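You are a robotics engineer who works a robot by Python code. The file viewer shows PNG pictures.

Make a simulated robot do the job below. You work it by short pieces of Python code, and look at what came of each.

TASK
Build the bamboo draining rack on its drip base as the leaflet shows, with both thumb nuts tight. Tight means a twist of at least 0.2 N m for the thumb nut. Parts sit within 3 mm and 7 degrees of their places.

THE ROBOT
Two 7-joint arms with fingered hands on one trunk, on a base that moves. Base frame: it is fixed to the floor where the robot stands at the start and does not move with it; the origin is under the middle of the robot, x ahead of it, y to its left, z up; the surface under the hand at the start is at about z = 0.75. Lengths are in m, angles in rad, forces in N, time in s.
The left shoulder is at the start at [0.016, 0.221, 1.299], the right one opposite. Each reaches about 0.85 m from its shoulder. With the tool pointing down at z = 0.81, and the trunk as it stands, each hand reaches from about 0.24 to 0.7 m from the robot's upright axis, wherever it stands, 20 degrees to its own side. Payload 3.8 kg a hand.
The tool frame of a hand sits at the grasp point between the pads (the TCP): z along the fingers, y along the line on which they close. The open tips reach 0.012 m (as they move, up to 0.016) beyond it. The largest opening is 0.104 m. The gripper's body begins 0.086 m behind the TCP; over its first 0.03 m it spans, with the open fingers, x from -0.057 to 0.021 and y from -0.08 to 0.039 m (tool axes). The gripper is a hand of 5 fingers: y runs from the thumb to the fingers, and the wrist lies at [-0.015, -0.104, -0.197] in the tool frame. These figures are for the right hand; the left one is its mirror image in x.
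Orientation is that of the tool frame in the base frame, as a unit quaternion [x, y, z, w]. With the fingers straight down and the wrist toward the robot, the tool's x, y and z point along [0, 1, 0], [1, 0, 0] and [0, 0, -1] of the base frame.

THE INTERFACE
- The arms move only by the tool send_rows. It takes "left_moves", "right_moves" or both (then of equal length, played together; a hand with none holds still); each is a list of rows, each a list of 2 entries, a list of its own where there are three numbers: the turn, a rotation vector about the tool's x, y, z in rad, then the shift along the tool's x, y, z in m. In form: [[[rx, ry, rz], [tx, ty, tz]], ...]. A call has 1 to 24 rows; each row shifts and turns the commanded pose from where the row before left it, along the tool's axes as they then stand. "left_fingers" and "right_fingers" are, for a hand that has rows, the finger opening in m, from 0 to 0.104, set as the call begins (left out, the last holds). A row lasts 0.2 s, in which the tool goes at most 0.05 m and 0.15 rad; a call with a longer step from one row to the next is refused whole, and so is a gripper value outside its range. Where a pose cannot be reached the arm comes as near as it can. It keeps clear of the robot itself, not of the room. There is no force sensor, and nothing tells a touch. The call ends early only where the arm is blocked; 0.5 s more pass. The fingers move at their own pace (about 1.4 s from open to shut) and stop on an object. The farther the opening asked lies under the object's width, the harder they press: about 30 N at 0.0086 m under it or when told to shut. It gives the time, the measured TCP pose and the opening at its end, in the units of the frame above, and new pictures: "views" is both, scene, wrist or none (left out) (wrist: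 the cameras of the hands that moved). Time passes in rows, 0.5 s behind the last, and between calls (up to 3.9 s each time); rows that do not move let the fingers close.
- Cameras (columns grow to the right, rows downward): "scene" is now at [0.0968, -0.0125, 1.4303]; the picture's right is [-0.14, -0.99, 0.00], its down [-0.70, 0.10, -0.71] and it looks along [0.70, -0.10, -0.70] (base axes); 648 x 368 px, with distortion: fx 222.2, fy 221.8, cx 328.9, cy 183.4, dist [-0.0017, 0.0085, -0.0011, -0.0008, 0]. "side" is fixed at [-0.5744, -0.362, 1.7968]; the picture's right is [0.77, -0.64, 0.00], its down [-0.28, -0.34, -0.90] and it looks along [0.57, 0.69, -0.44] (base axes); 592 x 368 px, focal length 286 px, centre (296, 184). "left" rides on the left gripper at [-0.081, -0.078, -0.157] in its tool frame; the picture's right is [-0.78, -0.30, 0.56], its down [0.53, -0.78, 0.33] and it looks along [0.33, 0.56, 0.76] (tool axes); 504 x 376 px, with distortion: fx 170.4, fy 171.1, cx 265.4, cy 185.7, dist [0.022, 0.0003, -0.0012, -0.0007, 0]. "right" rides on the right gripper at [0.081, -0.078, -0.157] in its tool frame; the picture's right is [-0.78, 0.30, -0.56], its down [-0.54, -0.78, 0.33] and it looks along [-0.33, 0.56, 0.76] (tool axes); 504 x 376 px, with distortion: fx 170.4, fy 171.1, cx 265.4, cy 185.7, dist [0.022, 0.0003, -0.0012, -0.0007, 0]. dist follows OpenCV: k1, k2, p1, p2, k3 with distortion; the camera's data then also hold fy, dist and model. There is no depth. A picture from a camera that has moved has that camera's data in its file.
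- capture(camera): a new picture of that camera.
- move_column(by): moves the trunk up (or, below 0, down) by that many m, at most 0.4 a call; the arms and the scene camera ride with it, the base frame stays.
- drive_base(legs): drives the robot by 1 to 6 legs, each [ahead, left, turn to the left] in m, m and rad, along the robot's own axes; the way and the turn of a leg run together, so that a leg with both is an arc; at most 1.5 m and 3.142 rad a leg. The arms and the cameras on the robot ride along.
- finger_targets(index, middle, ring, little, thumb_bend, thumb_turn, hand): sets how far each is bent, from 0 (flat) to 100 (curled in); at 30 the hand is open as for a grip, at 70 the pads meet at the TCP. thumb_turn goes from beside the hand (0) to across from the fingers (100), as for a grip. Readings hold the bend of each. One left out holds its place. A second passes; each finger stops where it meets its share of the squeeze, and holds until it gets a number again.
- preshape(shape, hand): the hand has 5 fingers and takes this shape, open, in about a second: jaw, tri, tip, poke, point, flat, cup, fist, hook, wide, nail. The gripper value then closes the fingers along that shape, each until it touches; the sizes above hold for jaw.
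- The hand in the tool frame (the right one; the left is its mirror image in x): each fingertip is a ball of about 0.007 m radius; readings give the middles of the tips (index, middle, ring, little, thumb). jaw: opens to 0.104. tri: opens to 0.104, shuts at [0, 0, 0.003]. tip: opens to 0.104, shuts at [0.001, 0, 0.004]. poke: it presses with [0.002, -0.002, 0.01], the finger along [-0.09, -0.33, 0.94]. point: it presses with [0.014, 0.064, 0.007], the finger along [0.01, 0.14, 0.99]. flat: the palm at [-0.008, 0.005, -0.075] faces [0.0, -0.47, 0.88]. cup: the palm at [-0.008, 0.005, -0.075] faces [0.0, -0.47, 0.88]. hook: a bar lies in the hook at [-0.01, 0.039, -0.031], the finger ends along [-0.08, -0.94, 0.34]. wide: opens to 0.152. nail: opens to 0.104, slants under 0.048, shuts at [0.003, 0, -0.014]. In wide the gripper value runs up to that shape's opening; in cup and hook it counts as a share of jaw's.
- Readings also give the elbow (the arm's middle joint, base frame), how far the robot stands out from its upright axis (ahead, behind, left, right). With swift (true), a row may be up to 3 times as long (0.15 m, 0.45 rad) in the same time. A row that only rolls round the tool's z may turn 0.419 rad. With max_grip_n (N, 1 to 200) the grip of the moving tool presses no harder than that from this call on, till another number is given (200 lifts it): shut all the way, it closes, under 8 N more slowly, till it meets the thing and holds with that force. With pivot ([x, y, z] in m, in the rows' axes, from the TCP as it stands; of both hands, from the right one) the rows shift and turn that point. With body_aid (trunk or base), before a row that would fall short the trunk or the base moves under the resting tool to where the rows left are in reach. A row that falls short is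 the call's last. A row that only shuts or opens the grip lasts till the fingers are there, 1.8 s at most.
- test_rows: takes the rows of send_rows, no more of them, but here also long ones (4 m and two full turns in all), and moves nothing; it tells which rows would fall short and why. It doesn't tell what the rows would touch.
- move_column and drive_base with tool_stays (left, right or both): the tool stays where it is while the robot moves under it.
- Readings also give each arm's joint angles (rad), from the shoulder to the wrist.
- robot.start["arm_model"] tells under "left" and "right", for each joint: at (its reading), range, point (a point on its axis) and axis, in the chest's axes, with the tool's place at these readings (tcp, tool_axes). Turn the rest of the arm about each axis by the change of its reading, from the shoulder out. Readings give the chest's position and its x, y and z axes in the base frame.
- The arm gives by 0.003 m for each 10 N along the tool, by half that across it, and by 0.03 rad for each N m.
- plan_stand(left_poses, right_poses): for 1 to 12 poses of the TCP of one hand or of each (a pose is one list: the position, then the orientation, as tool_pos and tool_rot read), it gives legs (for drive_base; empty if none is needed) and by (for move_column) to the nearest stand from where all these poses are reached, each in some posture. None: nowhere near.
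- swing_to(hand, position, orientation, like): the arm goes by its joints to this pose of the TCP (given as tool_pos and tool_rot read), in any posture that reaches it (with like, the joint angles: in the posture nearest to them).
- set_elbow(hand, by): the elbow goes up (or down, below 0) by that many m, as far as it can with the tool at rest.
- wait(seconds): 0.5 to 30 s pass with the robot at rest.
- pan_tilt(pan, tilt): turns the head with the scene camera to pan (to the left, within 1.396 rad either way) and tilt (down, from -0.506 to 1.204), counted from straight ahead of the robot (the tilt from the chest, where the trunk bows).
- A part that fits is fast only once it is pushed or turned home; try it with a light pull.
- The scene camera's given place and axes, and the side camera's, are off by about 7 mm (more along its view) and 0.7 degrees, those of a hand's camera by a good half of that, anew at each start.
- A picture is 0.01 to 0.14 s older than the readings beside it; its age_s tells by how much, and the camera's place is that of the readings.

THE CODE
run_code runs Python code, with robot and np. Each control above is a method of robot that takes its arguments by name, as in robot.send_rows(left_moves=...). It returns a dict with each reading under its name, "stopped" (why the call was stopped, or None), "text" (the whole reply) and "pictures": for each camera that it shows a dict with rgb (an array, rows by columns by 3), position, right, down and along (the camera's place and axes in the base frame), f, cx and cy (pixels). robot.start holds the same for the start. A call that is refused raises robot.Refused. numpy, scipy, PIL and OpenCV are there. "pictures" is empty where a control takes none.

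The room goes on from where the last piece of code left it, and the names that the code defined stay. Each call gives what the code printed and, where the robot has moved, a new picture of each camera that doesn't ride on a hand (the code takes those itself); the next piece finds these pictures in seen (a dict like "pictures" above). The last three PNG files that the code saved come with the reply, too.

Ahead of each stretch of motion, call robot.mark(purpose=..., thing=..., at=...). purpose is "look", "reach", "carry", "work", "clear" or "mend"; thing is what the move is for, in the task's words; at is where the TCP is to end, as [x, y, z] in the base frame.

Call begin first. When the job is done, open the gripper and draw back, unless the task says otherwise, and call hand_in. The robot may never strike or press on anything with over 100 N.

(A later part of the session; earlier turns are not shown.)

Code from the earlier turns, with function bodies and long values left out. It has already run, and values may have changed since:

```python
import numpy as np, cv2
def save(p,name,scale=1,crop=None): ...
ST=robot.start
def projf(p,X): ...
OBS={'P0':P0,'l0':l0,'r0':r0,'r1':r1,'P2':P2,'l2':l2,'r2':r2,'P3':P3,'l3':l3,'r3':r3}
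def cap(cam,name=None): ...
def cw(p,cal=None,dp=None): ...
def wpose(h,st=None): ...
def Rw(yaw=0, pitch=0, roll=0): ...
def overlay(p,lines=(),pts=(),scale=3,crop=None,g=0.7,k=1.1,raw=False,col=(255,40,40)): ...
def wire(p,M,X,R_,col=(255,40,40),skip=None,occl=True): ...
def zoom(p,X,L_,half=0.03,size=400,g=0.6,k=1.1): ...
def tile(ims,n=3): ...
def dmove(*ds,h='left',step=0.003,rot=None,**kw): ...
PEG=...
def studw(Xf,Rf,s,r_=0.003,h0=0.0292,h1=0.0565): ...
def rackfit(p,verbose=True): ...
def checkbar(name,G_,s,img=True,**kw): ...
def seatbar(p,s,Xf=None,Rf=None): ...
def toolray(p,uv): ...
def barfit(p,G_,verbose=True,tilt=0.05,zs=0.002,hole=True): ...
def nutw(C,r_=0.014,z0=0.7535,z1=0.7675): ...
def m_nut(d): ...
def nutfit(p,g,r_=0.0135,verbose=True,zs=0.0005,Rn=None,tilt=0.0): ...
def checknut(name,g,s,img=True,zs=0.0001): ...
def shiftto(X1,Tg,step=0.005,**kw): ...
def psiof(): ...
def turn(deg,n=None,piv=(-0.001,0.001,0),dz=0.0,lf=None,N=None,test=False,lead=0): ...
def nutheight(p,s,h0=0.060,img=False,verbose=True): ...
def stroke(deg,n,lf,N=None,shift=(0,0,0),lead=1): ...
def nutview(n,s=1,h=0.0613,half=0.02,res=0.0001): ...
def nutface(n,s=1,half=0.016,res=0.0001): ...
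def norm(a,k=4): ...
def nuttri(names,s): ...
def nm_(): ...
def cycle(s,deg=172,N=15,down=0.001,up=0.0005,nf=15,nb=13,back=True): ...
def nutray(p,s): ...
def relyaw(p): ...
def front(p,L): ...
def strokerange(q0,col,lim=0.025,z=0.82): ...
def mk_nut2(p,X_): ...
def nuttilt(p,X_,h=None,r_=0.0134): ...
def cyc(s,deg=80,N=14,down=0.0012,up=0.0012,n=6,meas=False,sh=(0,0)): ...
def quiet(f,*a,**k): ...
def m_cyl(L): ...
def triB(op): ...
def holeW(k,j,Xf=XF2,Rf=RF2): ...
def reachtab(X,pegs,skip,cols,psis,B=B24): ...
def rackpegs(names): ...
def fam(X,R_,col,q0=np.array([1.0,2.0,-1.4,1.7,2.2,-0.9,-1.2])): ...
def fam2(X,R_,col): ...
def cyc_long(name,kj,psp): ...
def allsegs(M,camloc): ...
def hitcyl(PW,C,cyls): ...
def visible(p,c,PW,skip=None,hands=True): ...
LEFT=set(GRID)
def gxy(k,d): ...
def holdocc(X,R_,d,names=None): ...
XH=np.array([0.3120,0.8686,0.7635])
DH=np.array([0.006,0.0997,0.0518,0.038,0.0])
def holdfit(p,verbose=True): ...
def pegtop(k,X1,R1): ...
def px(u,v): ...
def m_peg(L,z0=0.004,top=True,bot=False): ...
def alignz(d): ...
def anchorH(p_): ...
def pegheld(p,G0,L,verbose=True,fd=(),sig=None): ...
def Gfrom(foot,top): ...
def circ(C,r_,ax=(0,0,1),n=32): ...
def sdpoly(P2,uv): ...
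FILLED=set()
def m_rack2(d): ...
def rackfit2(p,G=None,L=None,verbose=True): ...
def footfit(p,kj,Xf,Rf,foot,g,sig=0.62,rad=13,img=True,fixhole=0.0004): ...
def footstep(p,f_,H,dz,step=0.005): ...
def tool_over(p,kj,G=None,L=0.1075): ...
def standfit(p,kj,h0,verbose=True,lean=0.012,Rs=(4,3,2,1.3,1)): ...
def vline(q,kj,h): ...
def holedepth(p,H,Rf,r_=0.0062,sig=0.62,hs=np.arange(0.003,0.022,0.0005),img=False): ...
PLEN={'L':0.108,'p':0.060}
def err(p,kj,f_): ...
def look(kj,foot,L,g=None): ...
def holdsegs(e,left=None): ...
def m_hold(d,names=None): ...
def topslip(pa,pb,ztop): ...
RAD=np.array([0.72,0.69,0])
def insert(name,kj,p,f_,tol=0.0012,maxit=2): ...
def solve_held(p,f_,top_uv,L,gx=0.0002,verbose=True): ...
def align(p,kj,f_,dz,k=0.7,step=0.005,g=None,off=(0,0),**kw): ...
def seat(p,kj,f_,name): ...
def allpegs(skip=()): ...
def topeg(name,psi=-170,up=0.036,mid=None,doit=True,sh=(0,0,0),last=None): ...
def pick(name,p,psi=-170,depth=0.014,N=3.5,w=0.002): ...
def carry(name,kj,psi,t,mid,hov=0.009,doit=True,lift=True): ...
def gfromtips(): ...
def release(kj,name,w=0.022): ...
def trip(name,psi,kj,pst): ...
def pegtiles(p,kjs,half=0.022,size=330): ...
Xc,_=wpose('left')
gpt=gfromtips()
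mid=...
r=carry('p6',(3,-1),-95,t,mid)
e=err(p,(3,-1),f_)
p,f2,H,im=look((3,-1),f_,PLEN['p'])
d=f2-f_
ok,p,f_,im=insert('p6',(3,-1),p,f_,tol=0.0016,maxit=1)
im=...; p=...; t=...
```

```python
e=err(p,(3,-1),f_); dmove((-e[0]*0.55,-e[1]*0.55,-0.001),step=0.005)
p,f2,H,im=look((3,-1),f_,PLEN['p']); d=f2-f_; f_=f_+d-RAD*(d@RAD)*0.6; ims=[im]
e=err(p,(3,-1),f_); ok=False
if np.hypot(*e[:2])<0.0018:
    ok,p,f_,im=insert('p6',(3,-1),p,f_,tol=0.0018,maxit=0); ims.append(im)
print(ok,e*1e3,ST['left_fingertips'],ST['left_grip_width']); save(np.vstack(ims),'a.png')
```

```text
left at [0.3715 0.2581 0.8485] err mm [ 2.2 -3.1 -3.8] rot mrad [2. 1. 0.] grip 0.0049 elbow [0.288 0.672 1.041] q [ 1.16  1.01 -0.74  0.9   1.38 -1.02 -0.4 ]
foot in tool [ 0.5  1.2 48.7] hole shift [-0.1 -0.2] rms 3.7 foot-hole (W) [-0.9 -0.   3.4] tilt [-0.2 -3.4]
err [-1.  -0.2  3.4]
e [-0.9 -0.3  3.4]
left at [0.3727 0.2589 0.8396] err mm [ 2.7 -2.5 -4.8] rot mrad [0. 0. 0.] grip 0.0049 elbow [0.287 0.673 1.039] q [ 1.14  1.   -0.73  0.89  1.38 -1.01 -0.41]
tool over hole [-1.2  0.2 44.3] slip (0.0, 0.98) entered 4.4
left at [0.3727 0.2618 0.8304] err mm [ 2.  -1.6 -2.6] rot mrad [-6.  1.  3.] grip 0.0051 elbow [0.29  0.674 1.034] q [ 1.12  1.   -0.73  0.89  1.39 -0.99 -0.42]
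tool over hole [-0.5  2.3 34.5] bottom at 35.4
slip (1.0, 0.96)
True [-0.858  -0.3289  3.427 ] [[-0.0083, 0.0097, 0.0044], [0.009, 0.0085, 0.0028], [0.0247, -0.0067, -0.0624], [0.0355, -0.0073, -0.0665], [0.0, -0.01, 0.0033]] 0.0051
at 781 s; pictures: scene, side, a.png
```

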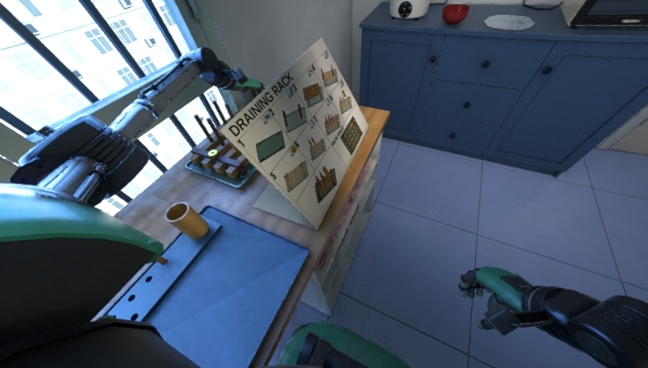

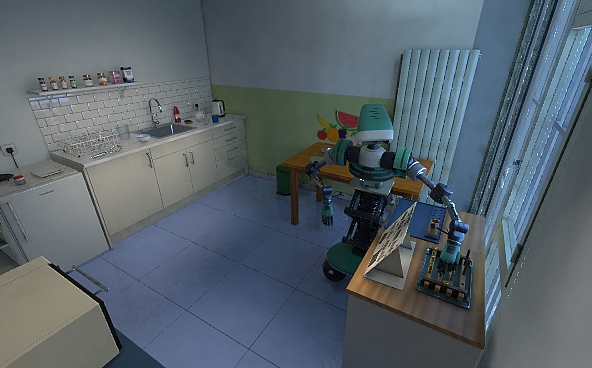

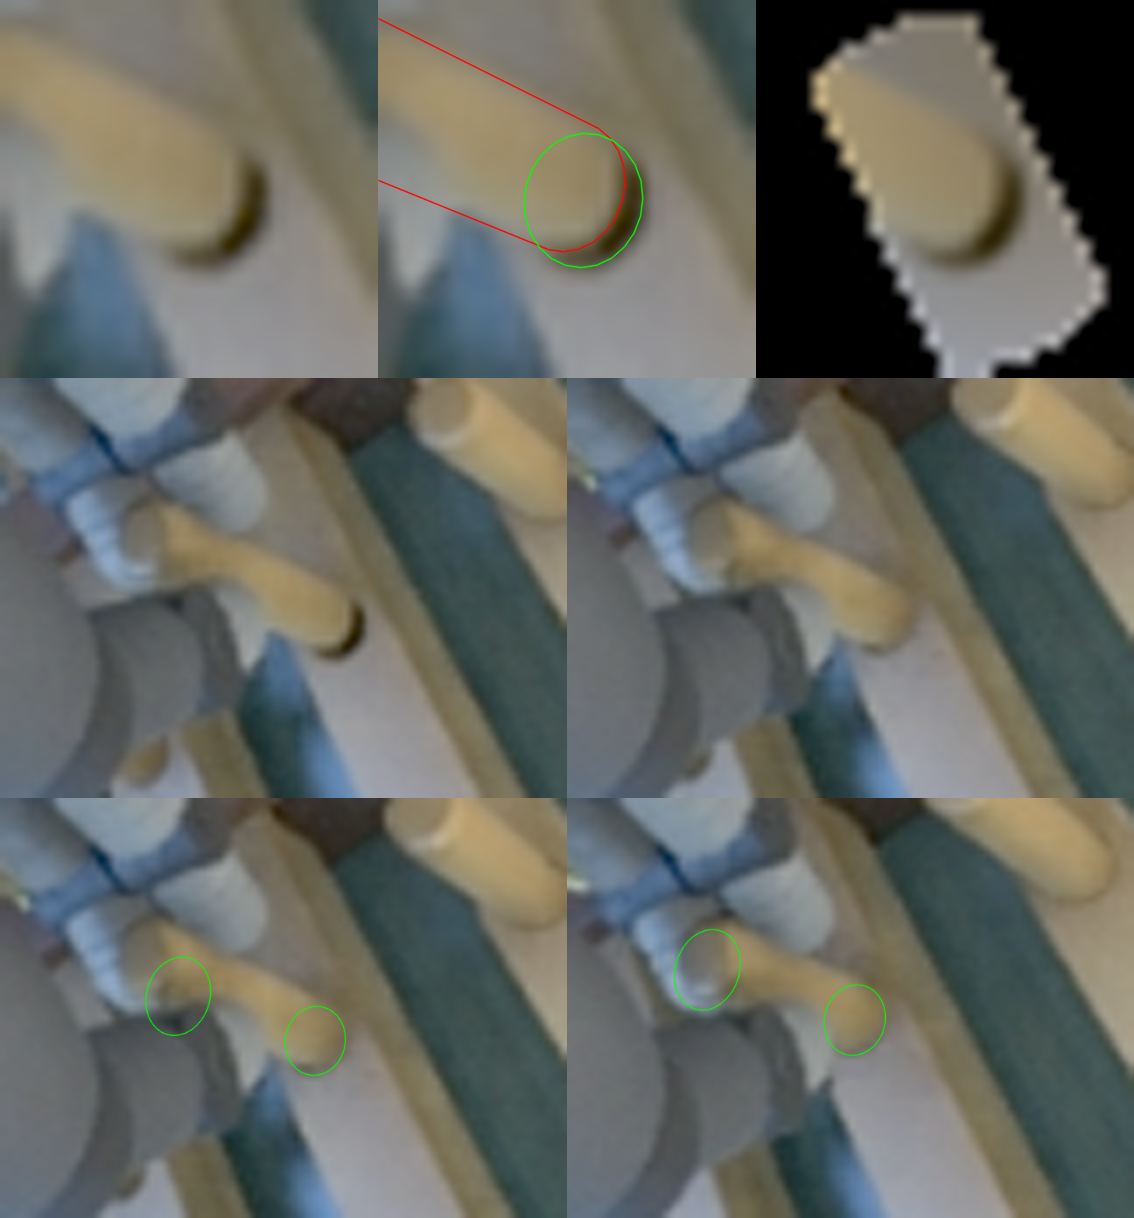

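```python
import inspect
print(FILLED,LEFT,PEG)
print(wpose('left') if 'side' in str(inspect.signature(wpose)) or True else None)
```

```text
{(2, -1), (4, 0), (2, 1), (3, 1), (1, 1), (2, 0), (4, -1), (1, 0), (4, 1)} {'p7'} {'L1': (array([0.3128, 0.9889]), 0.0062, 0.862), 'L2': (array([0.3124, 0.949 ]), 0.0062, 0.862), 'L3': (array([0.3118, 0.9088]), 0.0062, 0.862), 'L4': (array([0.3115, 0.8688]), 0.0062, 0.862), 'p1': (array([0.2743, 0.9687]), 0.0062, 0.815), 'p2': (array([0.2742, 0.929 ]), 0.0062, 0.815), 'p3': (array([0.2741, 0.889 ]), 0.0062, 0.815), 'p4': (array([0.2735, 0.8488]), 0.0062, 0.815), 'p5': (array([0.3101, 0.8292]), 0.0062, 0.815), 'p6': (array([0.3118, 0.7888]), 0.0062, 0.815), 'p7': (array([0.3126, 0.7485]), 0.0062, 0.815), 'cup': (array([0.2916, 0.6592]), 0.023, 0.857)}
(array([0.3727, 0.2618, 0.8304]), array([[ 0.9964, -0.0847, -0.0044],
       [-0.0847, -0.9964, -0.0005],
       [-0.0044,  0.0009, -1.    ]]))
at 781 s; pictures: none, as the robot has not moved
```

```python
release((3,-1),'p6')
p=topeg('p7',psi=-175,up=0.04,mid=[((0.357,0.44,0.885),Rw(-112)),((0.355,0.63,0.895),Rw(-145))],last=(3,-1))
if p is not None:
    X1,R1=holdfit(p); print(X1,XH)
    save(overlay(p,wire(p,m_hold(DH,['p7']),X1,R1),[],3,(0,0,504,376),0.5,1.0),'a.png')
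```

```text
left grip 0.0209 bend [62.0, 62.0, 96.0, 97.0, 62.0, 100.0] tips [[-8.4, 18.6, 3.8], [8.7, 17.8, 3.5], [24.7, -8.3, -56.5], [36.6, -7.6, -62.9], [1.4, -18.6, 3.2]]
sim ((np.float64(0.04838009007894146), 'wrist-handle'), np.float64(7.506033561325473e-05)) [ 1.08  2.32 -1.62  1.99  2.45 -1.23 -2.23]
hand clear (13.2, 'p7', 60)
TEST 19 rows: ['every row is in reach']
left at [0.3125 0.7474 0.8319] err mm [-1.  -1.3 -2.4] rot mrad [-0. -2. -3.] grip 0.0215 elbow [0.282 0.98  1.212] q [ 1.18  2.33 -1.65  2.    2.39 -1.27 -2.19]
fit d [ 0.4 -0.1  0.9  1.7 -1.3 -2.7] dims [ 6.  99.7 51.8 38.   0. ] sd [0.1 0.1 0.2 1.9 2.4 1. ] n/med [(693, 0.11)]
[0.3118 0.8684 0.7644] [0.312  0.8686 0.7635]
at 787 s; pictures: scene, side, a.png
```

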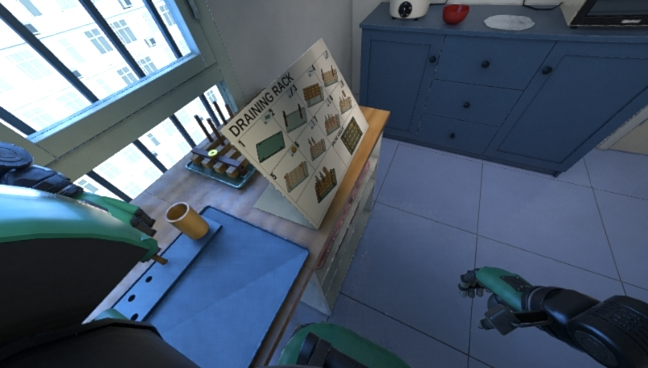

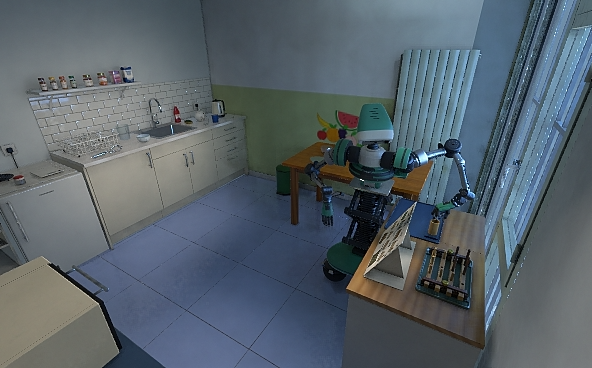

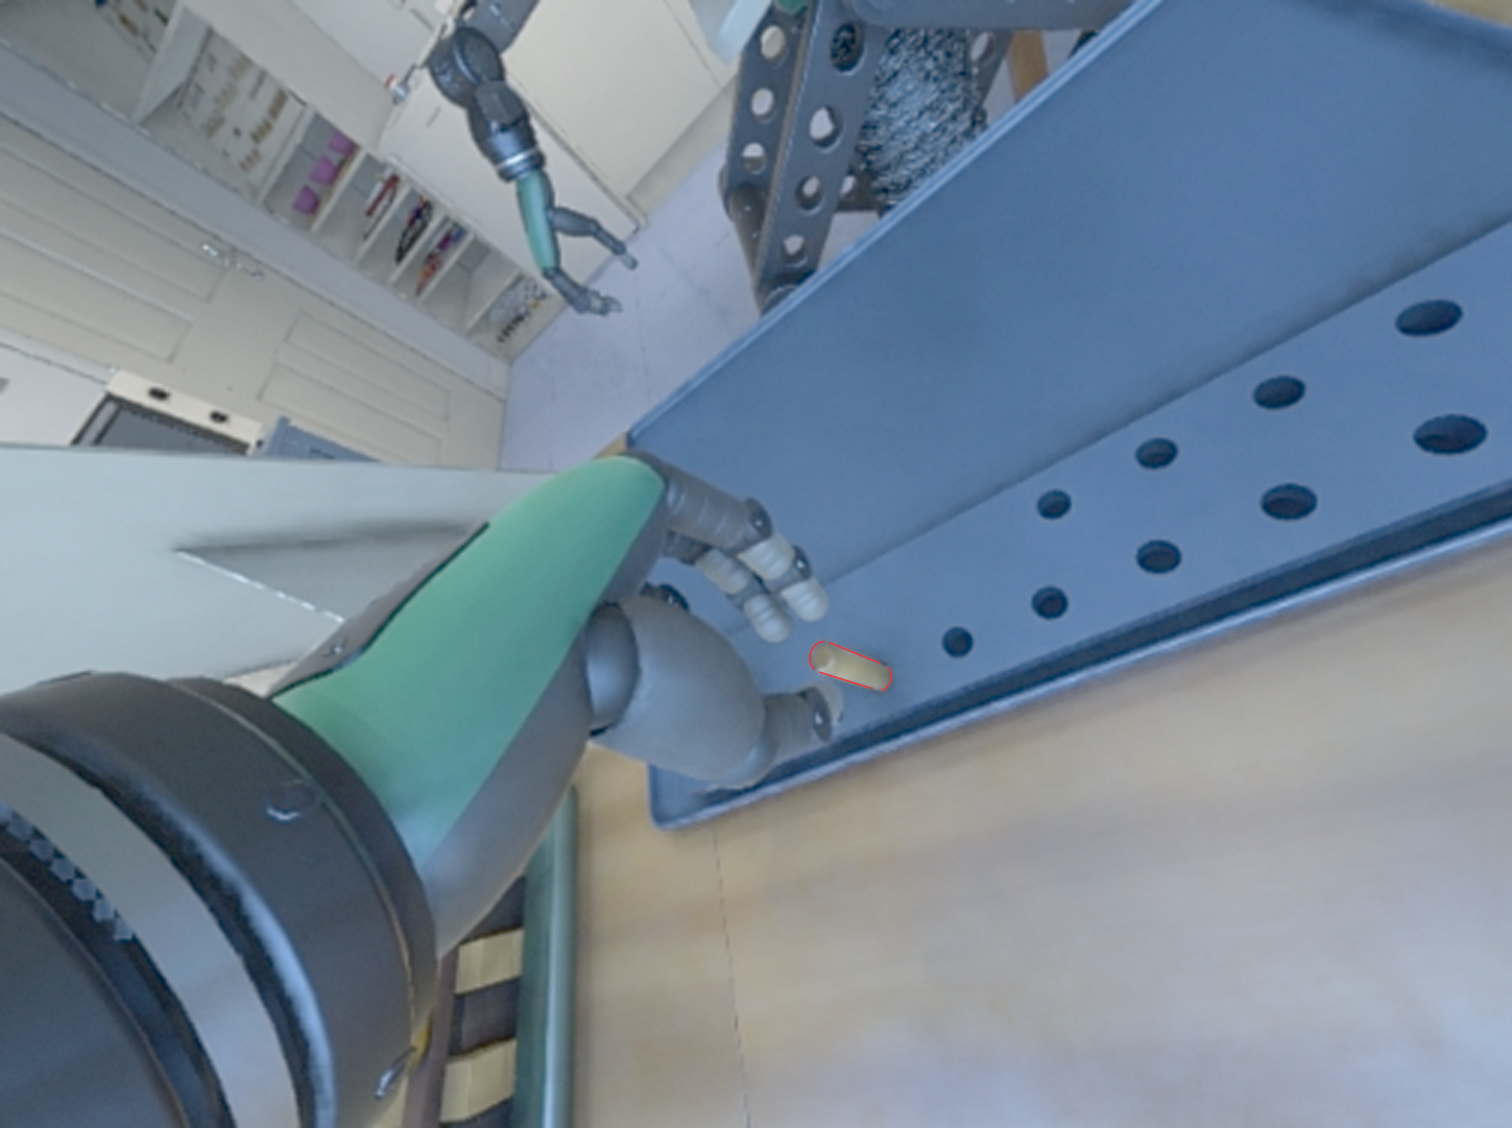

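```python
t,p1,im=pick('p7',p,psi=-175,depth=0.010); gpt=gfromtips(); print(gpt)
save(im,'a.png')
Xc,Rc_=wpose('left')
mid=[((Xc[0]+0.035,Xc[1]-0.008,0.866),Rw(-173),0.025),((0.358,0.69,0.90),Rw(-160)),((0.358,0.58,0.908),Rw(-142)),((0.358,0.42,0.91),Rw(-138)),((0.372,0.342,0.895),Rw(-137),0.025)]
wp=carry('p7',(3,0),-137,t,mid,doit=False)
sc=cap('scene',nm_()); save(overlay(sc,[],[],7,(130,180,250,280),0.7,1.1),'b.png')
```

```text
left at [0.3119 0.7485 0.8055] err mm [0.7 1.9 0.5] rot mrad [0. 0. 1.] grip 0.0215 elbow [0.293 0.971 1.204] q [ 1.18  2.28 -1.72  1.97  2.38 -1.21 -2.21]
top in tool [ -0.3   1.7 -10.4]
left grip 0.0033 bend [67.0, 67.0, 98.0, 99.0, 69.0, 100.0] tips [[-8.6, 8.5, 4.9], [8.9, 11.1, 4.6], [25.3, -6.8, -59.2], [36.0, -8.4, -66.0], [-0.2, -9.3, 2.2]]
[0.0002 0.0033 0.003 ]
sim ((np.float64(0.03476109773218334), 'wrist-handle'), np.float64(0.0001139844605611192)) [ 1.25  1.07 -0.85  0.73  1.84 -1.38 -1.31]
hand clear (15.4, '(2, 0)', 68) peg clear (15.0, '(3, 1)', 11)
at 789 s; pictures: scene, side, a.png, b.png
```

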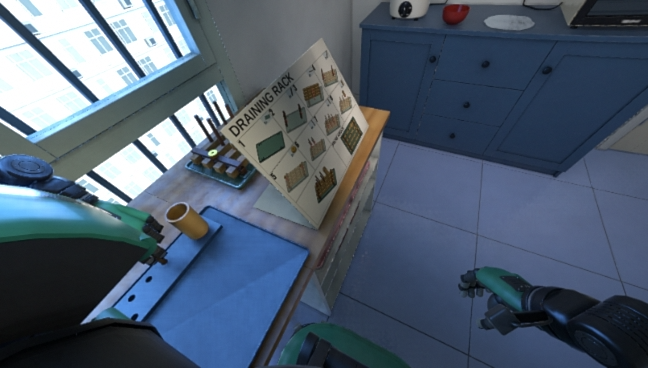

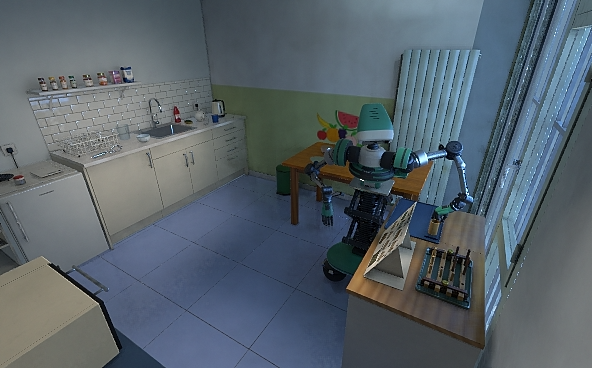

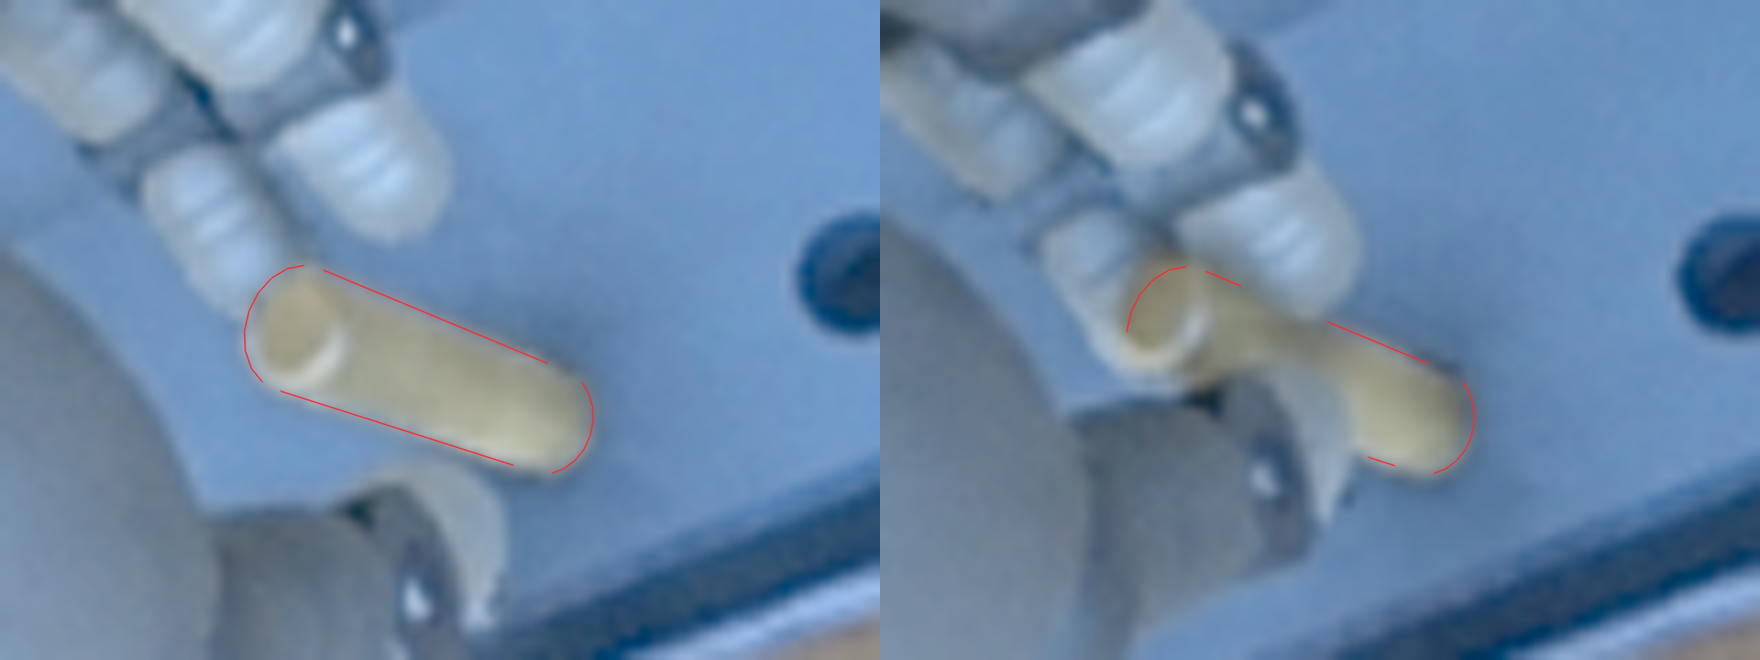

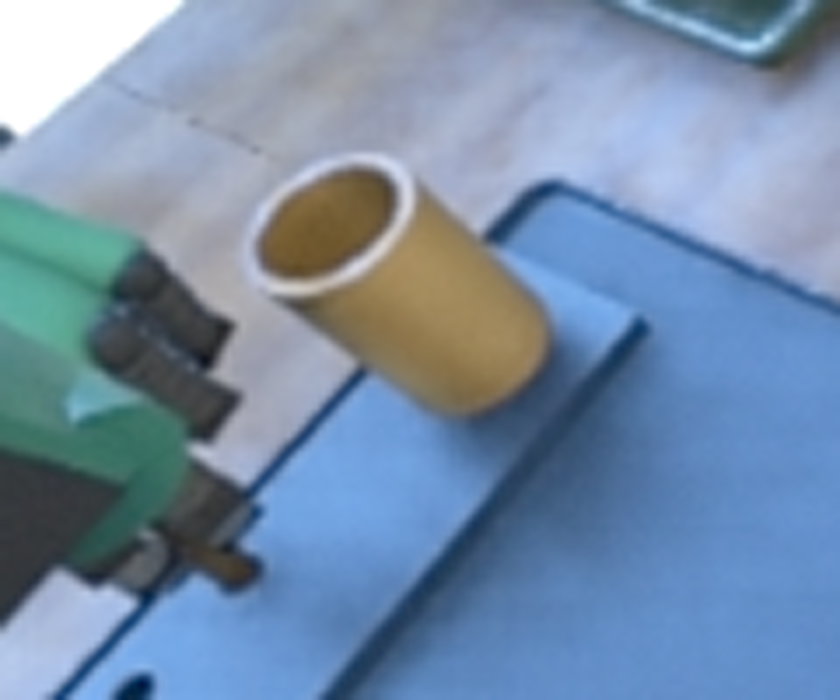

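```python
r=carry('p7',(3,0),-137,t,mid)
if r is not None:
    p,f_,H,im=r; save(im,'a.png'); save(overlay(p,[],[],7,(220,160,380,280),0.6,1.1),'b.png')
```

```text
sim ((np.float64(0.03476109773218334), 'wrist-handle'), np.float64(0.0001139844605611192)) [ 1.25  1.07 -0.85  0.73  1.84 -1.38 -1.31]
hand clear (15.4, '(2, 0)', 68) peg clear (15.0, '(3, 1)', 11)
TEST 22 rows: ['every row is in reach']
left at [0.3734 0.3328 0.8539] err mm [-0.4 -0.9  0.2] rot mrad [3. 5. 0.] grip 0.0028 elbow [0.297 0.68  1.06 ] q [ 1.25  1.07 -0.85  0.72  1.84 -1.39 -1.31]
0.0028 [[-9.3, 8.0, 3.9], [9.0, 10.4, 4.3], [-0.3, -9.9, 3.3]]
foot in tool [-0.1 -0.  49.6] hole shift [-0.1 -0.4] rms 4.6 foot-hole (W) [-0.3  0.   8.9] tilt [-2.3 -3. ]
err [-0.4 -0.4  8.9]
at 794 s; pictures: scene, side, a.png, b.png
```

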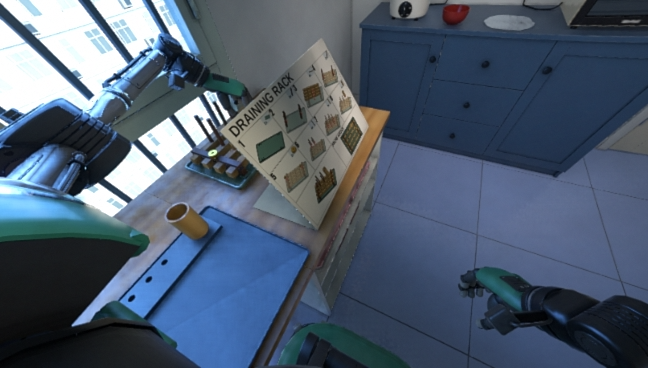

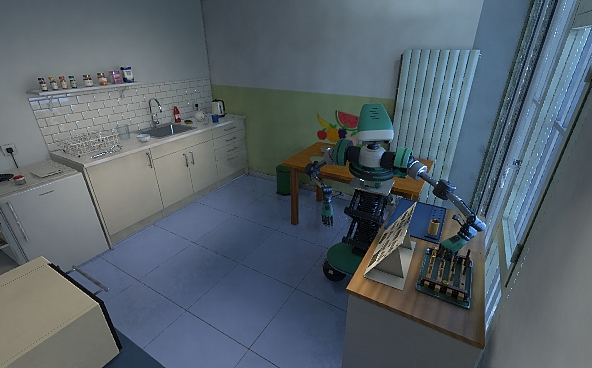

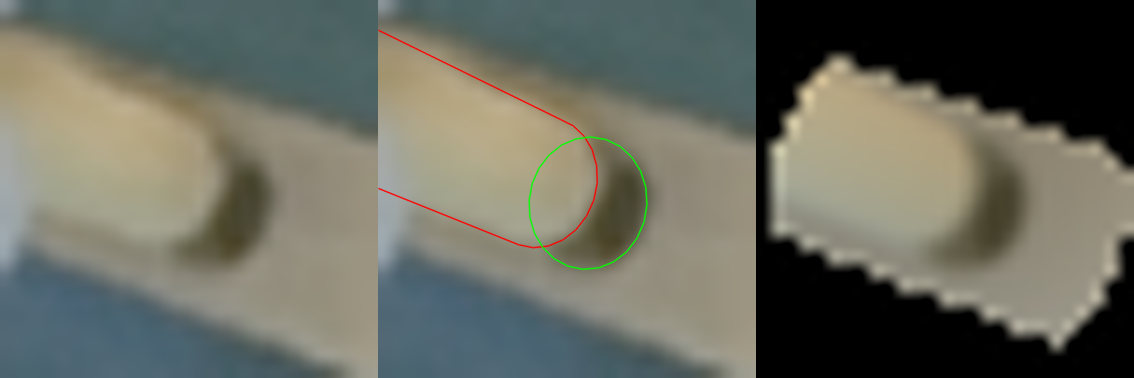

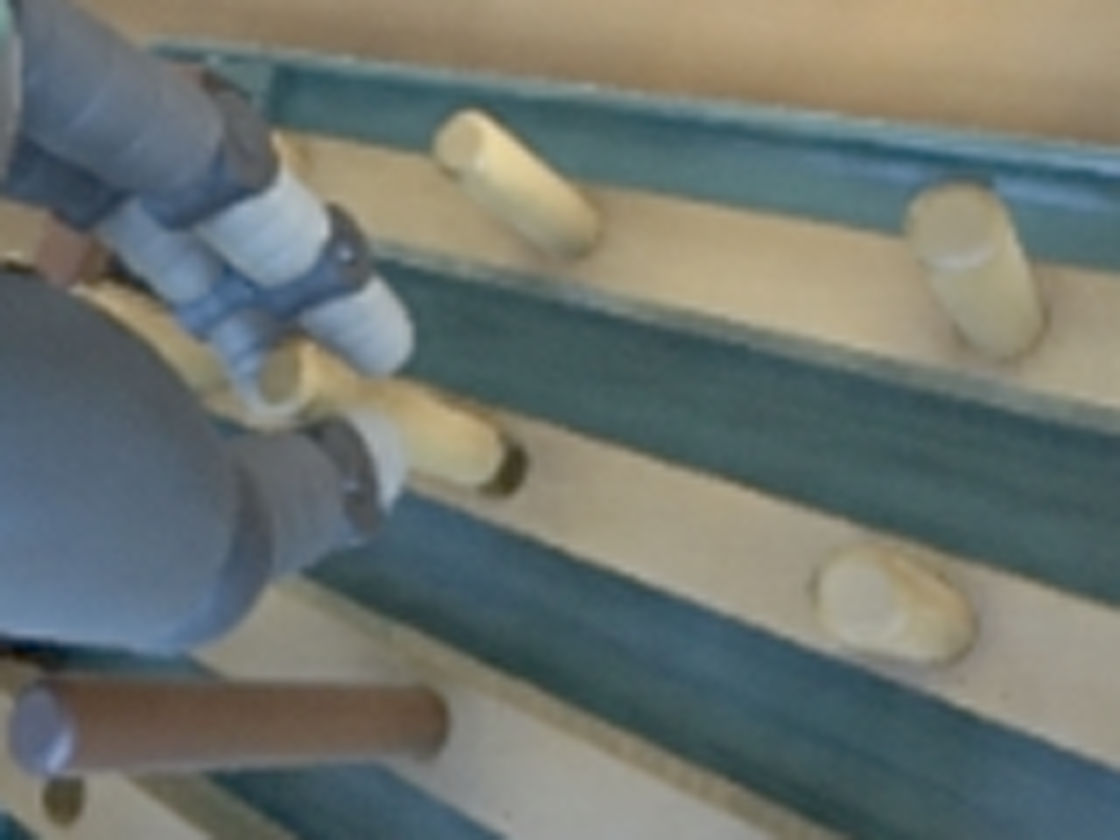

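```python
ok,p,f_,im=insert('p7',(3,0),p,f_,tol=0.0016); print(ok); save(im,'a.png')
ims=pegtiles(p,sorted(FILLED)); save(tile(ims,4) if 'n' in str(inspect.signature(tile)) else np.hstack(ims),'b.png')
```

```text
e [-0.4 -0.4  8.9]
left at [0.3745 0.3328 0.8488] err mm [ 0.2 -1.3  0.4] rot mrad [-0. -0. -1.] grip 0.0028 elbow [0.297 0.679 1.058] q [ 1.24  1.06 -0.85  0.71  1.84 -1.39 -1.32]
foot in tool [-0.3 -0.1 49.6] hole shift [-0.1 -0.5] rms 5.2 foot-hole (W) [0.8 0.3 4.3] tilt [-2.2 -3.3]
err [ 0.7 -0.2  4.3]
e [ 0.7 -0.3  4.3]
left at [0.3733 0.3335 0.84  ] err mm [-0.5 -0.9  0.5] rot mrad [0. 0. 1.] grip 0.0028 elbow [0.295 0.677 1.052] q [ 1.23  1.06 -0.84  0.7   1.84 -1.38 -1.34]
tool over hole [ 0.8 -0.  45.1] slip (0.25, 0.96) entered 4.2
left at [0.3748 0.3336 0.8307] err mm [ 0.1 -2.2  2.5] rot mrad [-2. -0.  0.] grip 0.0028 elbow [0.294 0.675 1.051] q [ 1.21  1.04 -0.84  0.67  1.84 -1.36 -1.36]
tool over hole [ 1.7  0.2 35.6] bottom at 36.3
slip (3.0, 0.85)
True
at 797 s; pictures: scene, side, a.png, b.png
```

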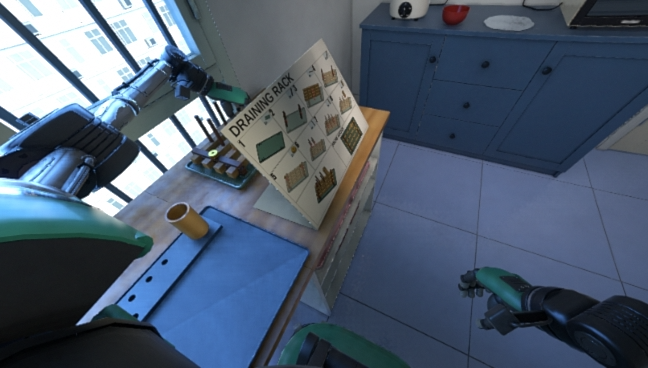

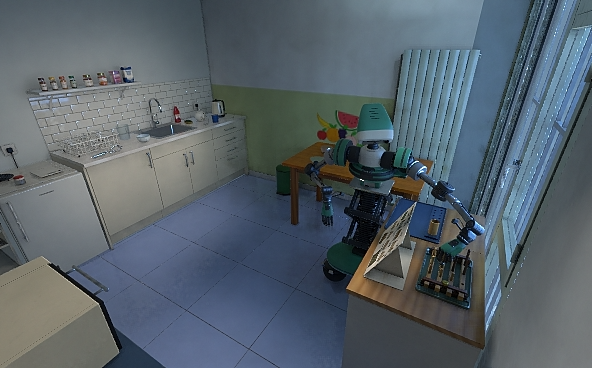

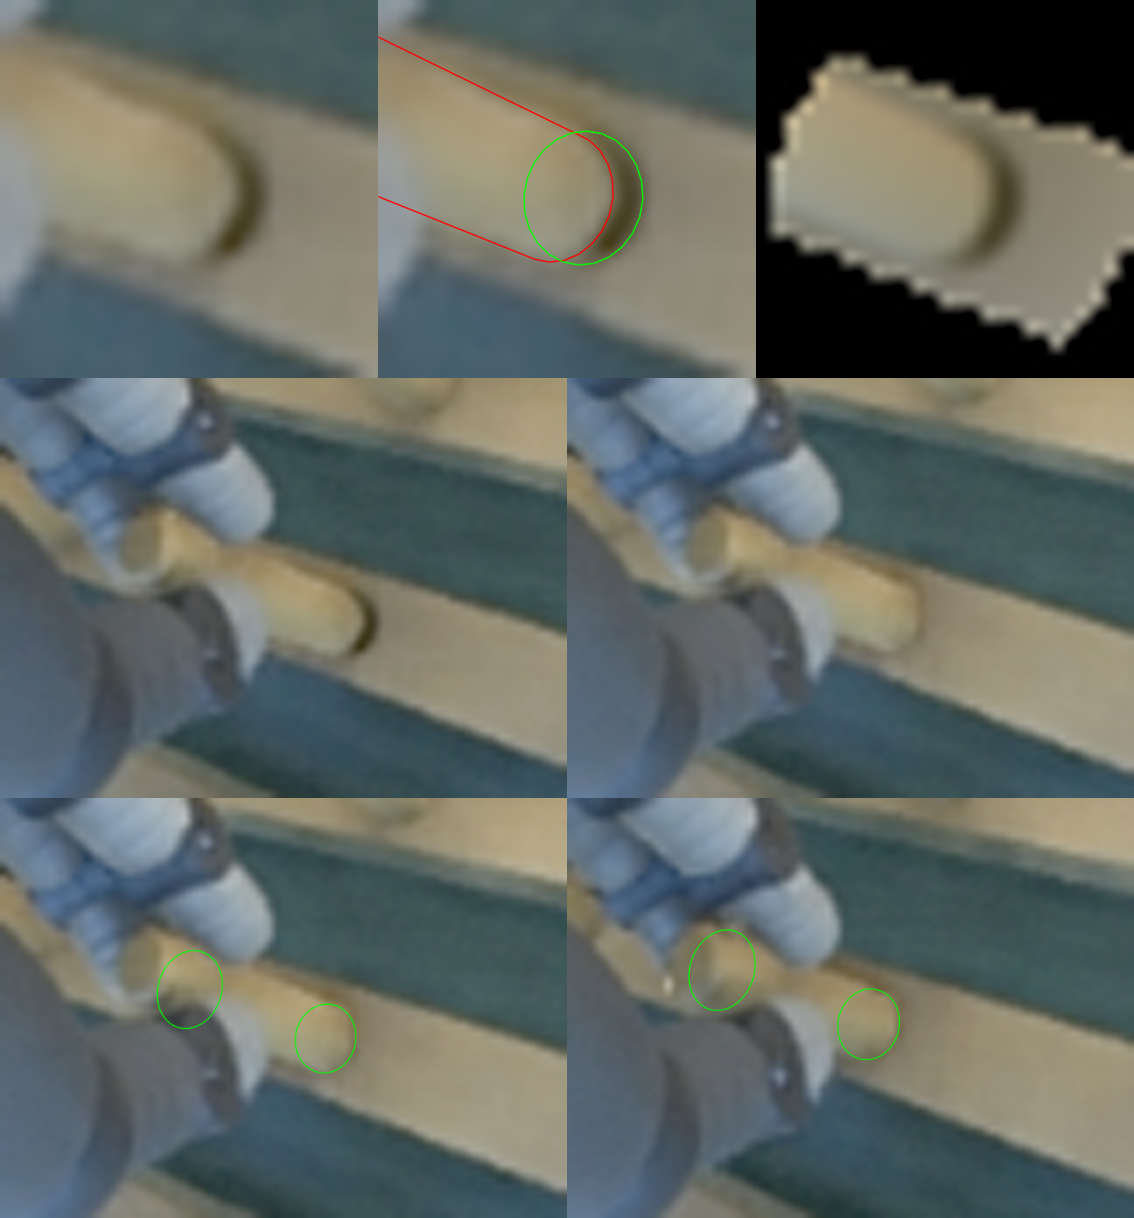

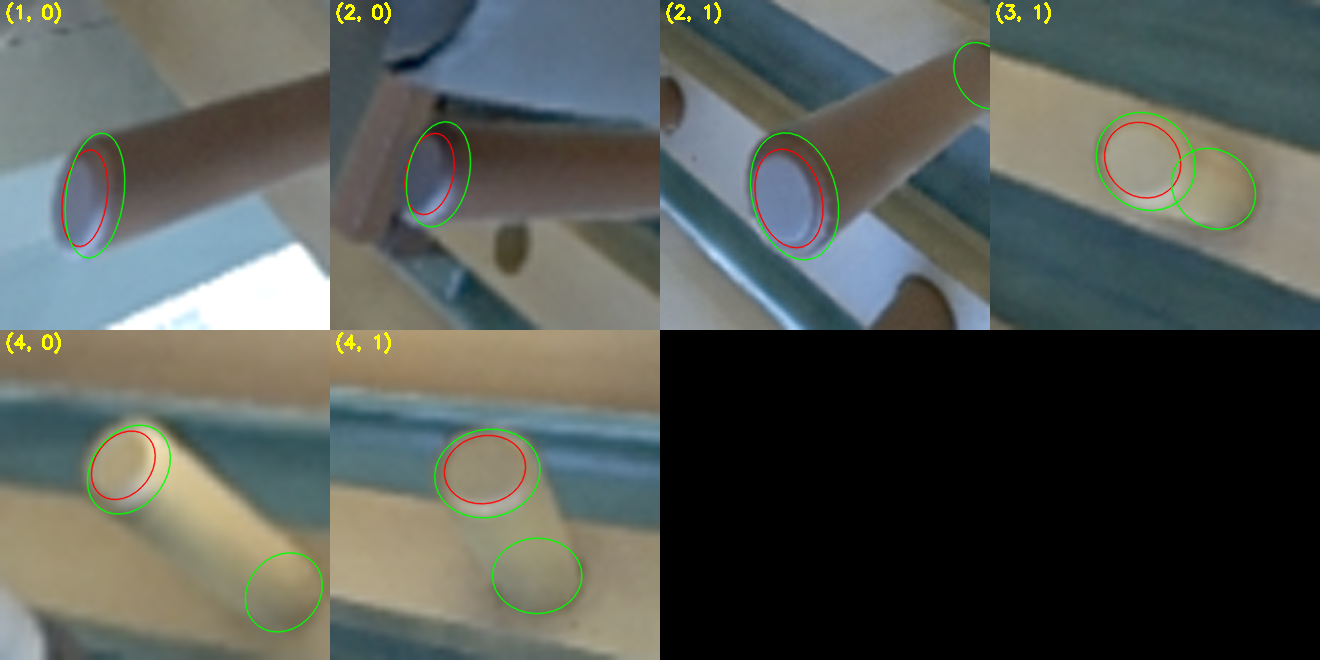

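```python
release((3,0),'p7',0.020)
p=cap('left',nm_()); p['rf']=rackfit2(p); Xf,Rf=p['rf']
H0=holeW(3,0,Xf,Rf)
ims=[]
for hh in (0.0467,0.049):
    top=H0+Rf[:,2]*hh; ims.append(zoom(p,H0+Rf[:,2]*0.03,[(circ(top,0.0046),(255,0,0))]+vline(p,(3,0),hh),0.026,600))
save(np.hstack(ims),'a.png'); save(overlay(p,[],[],3,(0,0,504,376),0.6,1.0),'b.png')
```

```text
left grip 0.0187 bend [62.0, 62.0, 96.0, 96.0, 63.0, 100.0] tips [[-9.0, 16.8, 3.6], [9.4, 16.8, 3.3], [25.1, -6.5, -57.2], [37.8, -8.9, -61.8], [0.2, -18.6, 3.4]]
fit d [-0.   0.  -0.   0.3 -0.1 -0. ] dims [0.] sd [0.  0.  0.1 1.5 1.7 0.4] n/med [(899, 0.22)]
at 799 s; pictures: scene, side, a.png, b.png
```

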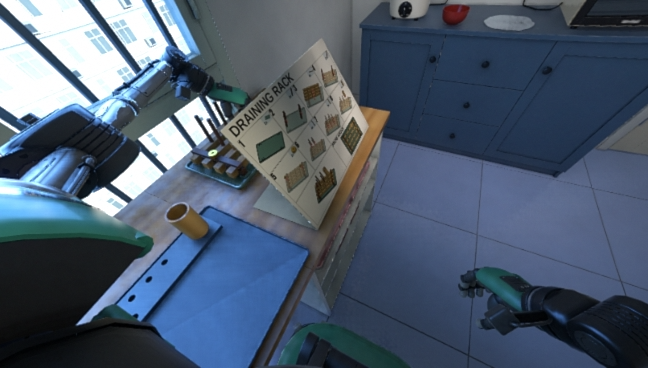

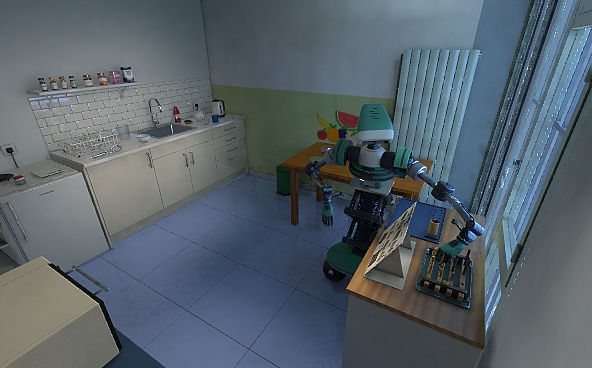

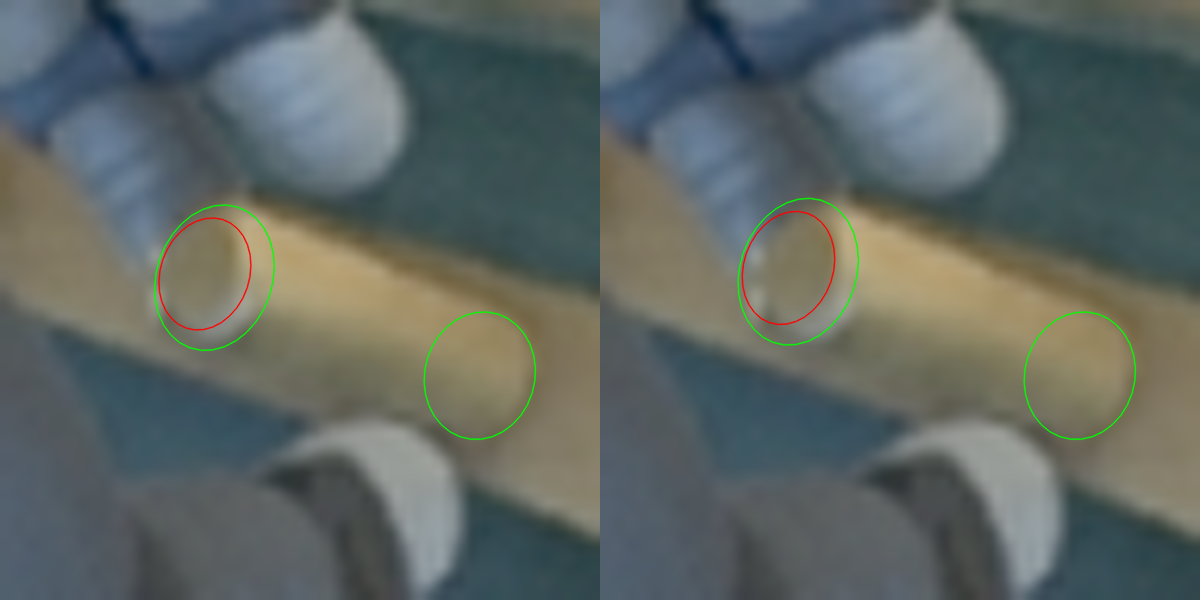

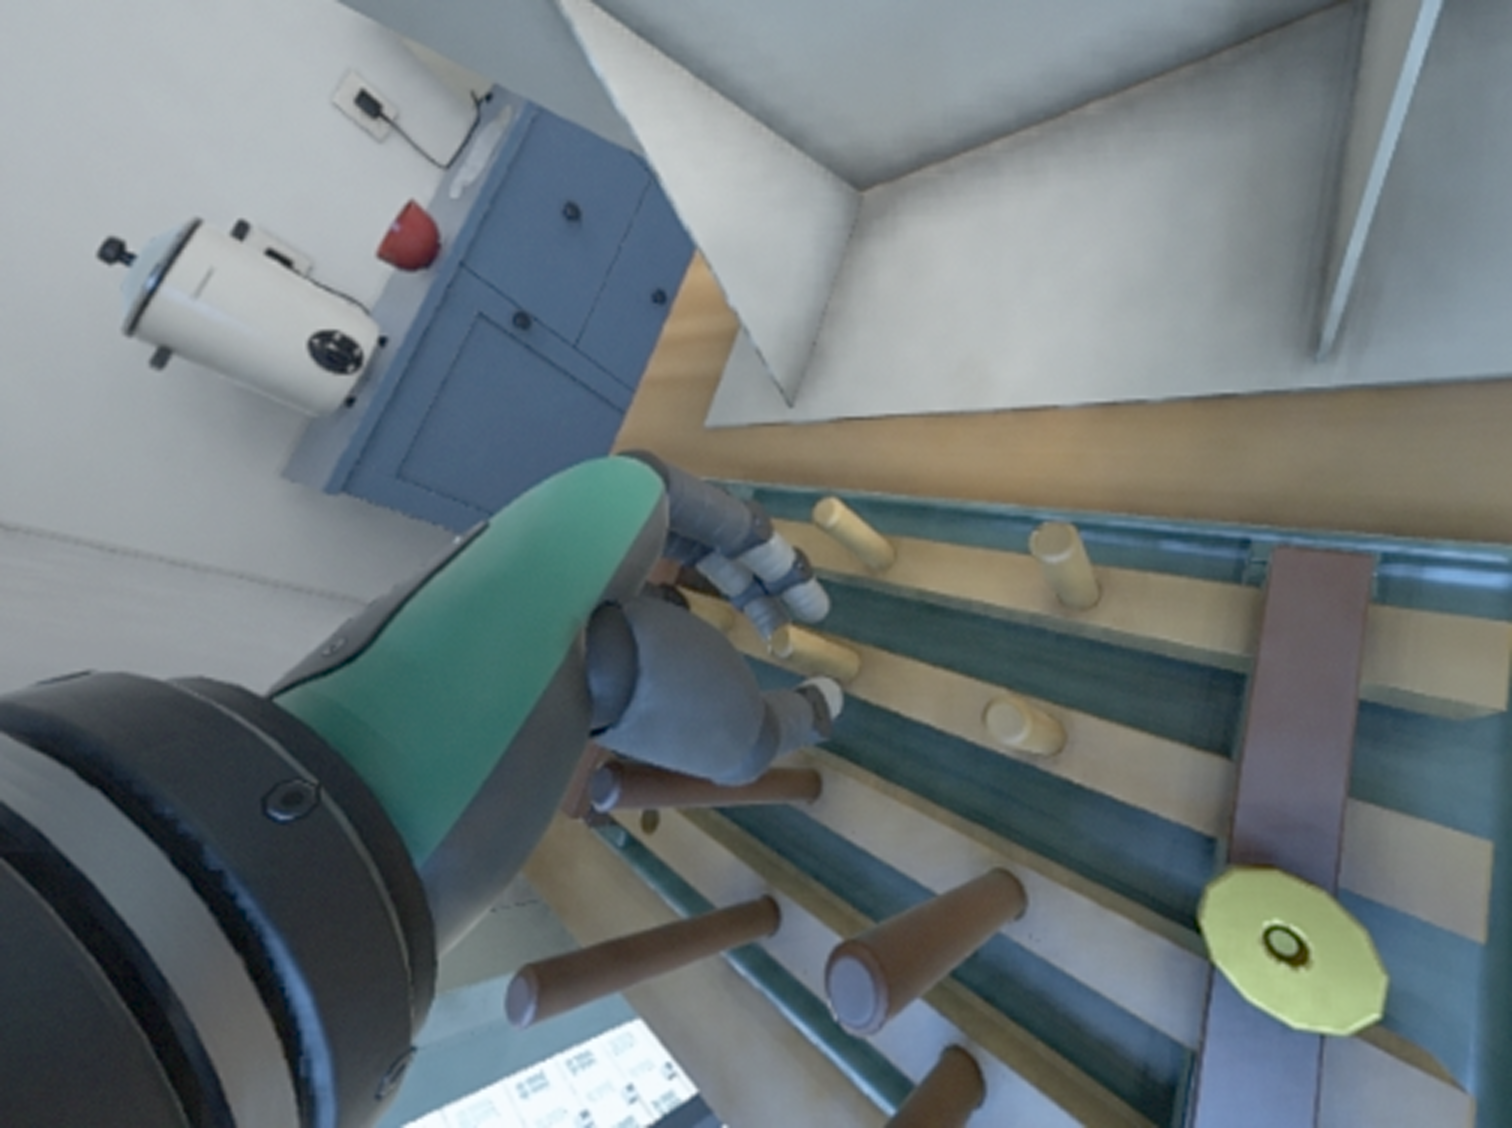

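```python
print(len(OBS)); 
rows=[]
cupc=np.array([0.2916,0.659,0.81])
for k,p_ in OBS.items():
    try:
        c=cw(p_); d=cupc-c['position']; 
        if d@c['along']<=0.05: continue
        u=projf(c,[cupc])[0]; H_,W_=p_['rgb'].shape[:2]
        if 10<u[0]<W_-10 and 10<u[1]<H_-10: rows.append((k,p_['cam'],round(float(np.linalg.norm(d)),3),u.round().tolist(),c['position'].round(2).tolist()))
    except Exception as e: pass
for r_ in sorted(rows,key=lambda r:r[2])[:30]: print(r_)
print([k for k in OBS if not (k[0]=='l' and k[1:].isdigit())])
```

```text
302
('l76', 'left', 0.172, [180.0, 343.0], [0.29, 0.8, 0.9])
('l75', 'left', 0.196, [210.0, 326.0], [0.29, 0.81, 0.94])
('l258', 'left', 0.245, [206.0, 228.0], [0.38, 0.83, 0.96])
('l259', 'left', 0.245, [206.0, 228.0], [0.38, 0.83, 0.96])
('l50', 'left', 0.247, [206.0, 362.0], [0.27, 0.85, 0.96])
('r11', 'right', 0.264, [258.0, 327.0], [0.43, 0.65, 1.04])
('l33', 'left', 0.264, [409.0, 249.0], [0.32, 0.66, 1.07])
('l257', 'left', 0.264, [222.0, 230.0], [0.38, 0.83, 0.99])
('l59', 'left', 0.267, [134.0, 335.0], [0.3, 0.9, 0.92])
('l58a', 'left', 0.272, [146.0, 318.0], [0.31, 0.9, 0.93])
('l58', 'left', 0.272, [146.0, 317.0], [0.31, 0.9, 0.93])
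('l249', 'left', 0.274, [185.0, 247.0], [0.39, 0.87, 0.96])
('l250', 'left', 0.274, [185.0, 247.0], [0.39, 0.87, 0.96])
('l248', 'left', 0.29, [203.0, 250.0], [0.39, 0.87, 0.98])
('l57', 'left', 0.292, [175.0, 309.0], [0.32, 0.91, 0.97])
('l242', 'left', 0.3, [166.0, 269.0], [0.4, 0.9, 0.95])
('l243', 'left', 0.3, [166.0, 269.0], [0.4, 0.9, 0.96])
('l241', 'left', 0.317, [187.0, 269.0], [0.4, 0.9, 0.99])
('l232', 'left', 0.322, [160.0, 255.0], [0.33, 0.94, 0.96])
('l233', 'left', 0.323, [161.0, 255.0], [0.33, 0.95, 0.96])
('r6', 'right', 0.329, [259.0, 331.0], [0.44, 0.63, 1.1])
('l234', 'left', 0.334, [175.0, 254.0], [0.33, 0.95, 0.98])
('l231', 'left', 0.338, [179.0, 256.0], [0.33, 0.95, 0.99])
('l92', 'left', 0.347, [158.0, 288.0], [0.37, 0.36, 0.97])
('l91', 'left', 0.348, [159.0, 288.0], [0.37, 0.36, 0.97])
('l104', 'left', 0.348, [156.0, 288.0], [0.37, 0.36, 0.97])
('l94', 'left', 0.349, [157.0, 289.0], [0.37, 0.36, 0.97])
('l96', 'left', 0.349, [157.0, 288.0], [0.37, 0.36, 0.97])
('l101', 'left', 0.349, [157.0, 289.0], [0.37, 0.36, 0.97])
('l107', 'left', 0.349, [156.0, 287.0], [0.37, 0.36, 0.97])
['P0', 'r0', 'r1', 'P2', 'r2', 'P3', 'r3', 'P4', 'r4', 'P5', 'r5', 'r6', 'P6', 'P7', 'r8', 'P8', 'r9', 'P9', 'r10', 'P10', 'r11', 'r12', 'P12', 'r14', 'r15', 'P15', 'r16', 'P16', 'P17', 'r17', 'P19', 'P20', 'r26', 'P29', 'l35a', 'l44a', 'l51a', 'l58a', 'l65a', 'l73a', 'P74', 'l78a', 'P84', 'l86a', 'l123a', 'l125a']
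at 799 s; pictures: none, as the robot has not moved
```

```python
ims=[]
for k in ['l76','l75','l50','r11','l33','r6','P0','P2']:
    im=zoom(OBS[k],cupc,[],0.075,450); cv2.putText(im,k,(5,18),0,0.6,(255,255,0),2); ims.append(im)
save(tile(ims,4),'a.png')
# leaflet views
rows=[]
lc=np.array([0.12,0.334,0.88])
for k,p_ in OBS.items():
    c=cw(p_); d=lc-c['position']
    if d@c['along']>0.05 and c['position'][0]<0.15:
        u=projf(c,[lc])[0]; H_,W_=p_['rgb'].shape[:2]
        if 10<u[0]<W_-10 and 10<u[1]<H_-10: rows.append((k,p_['cam'],round(float(np.linalg.norm(d)),3),u.round().tolist(),c['position'].round(2).tolist()))
for r_ in sorted(rows,key=lambda r:r[2])[:12]: print(r_)
```

```text
('r3', 'right', 0.327, [211.0, 196.0], [-0.14, 0.37, 1.07])
('l123', 'left', 0.382, [35.0, 309.0], [0.13, 0.71, 0.94])
('l2', 'left', 0.386, [277.0, 148.0], [-0.15, 0.28, 1.15])
('l122', 'left', 0.386, [53.0, 303.0], [0.13, 0.71, 0.95])
('l125a', 'left', 0.392, [14.0, 298.0], [0.15, 0.72, 0.92])
('l124', 'left', 0.396, [12.0, 301.0], [0.14, 0.73, 0.92])
('l125', 'left', 0.397, [40.0, 293.0], [0.15, 0.73, 0.94])
('l3', 'left', 0.421, [387.0, 61.0], [-0.15, 0.51, 1.15])
('r16', 'right', 0.461, [335.0, 238.0], [-0.05, 0.68, 1.14])
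('P19', 'scene', 0.466, [300.0, 168.0], [-0.12, 0.65, 1.13])
('P20', 'scene', 0.466, [300.0, 168.0], [-0.12, 0.65, 1.13])
('r5', 'right', 0.511, [446.0, 301.0], [0.06, 0.8, 1.07])
at 799 s; pictures: a.png
```

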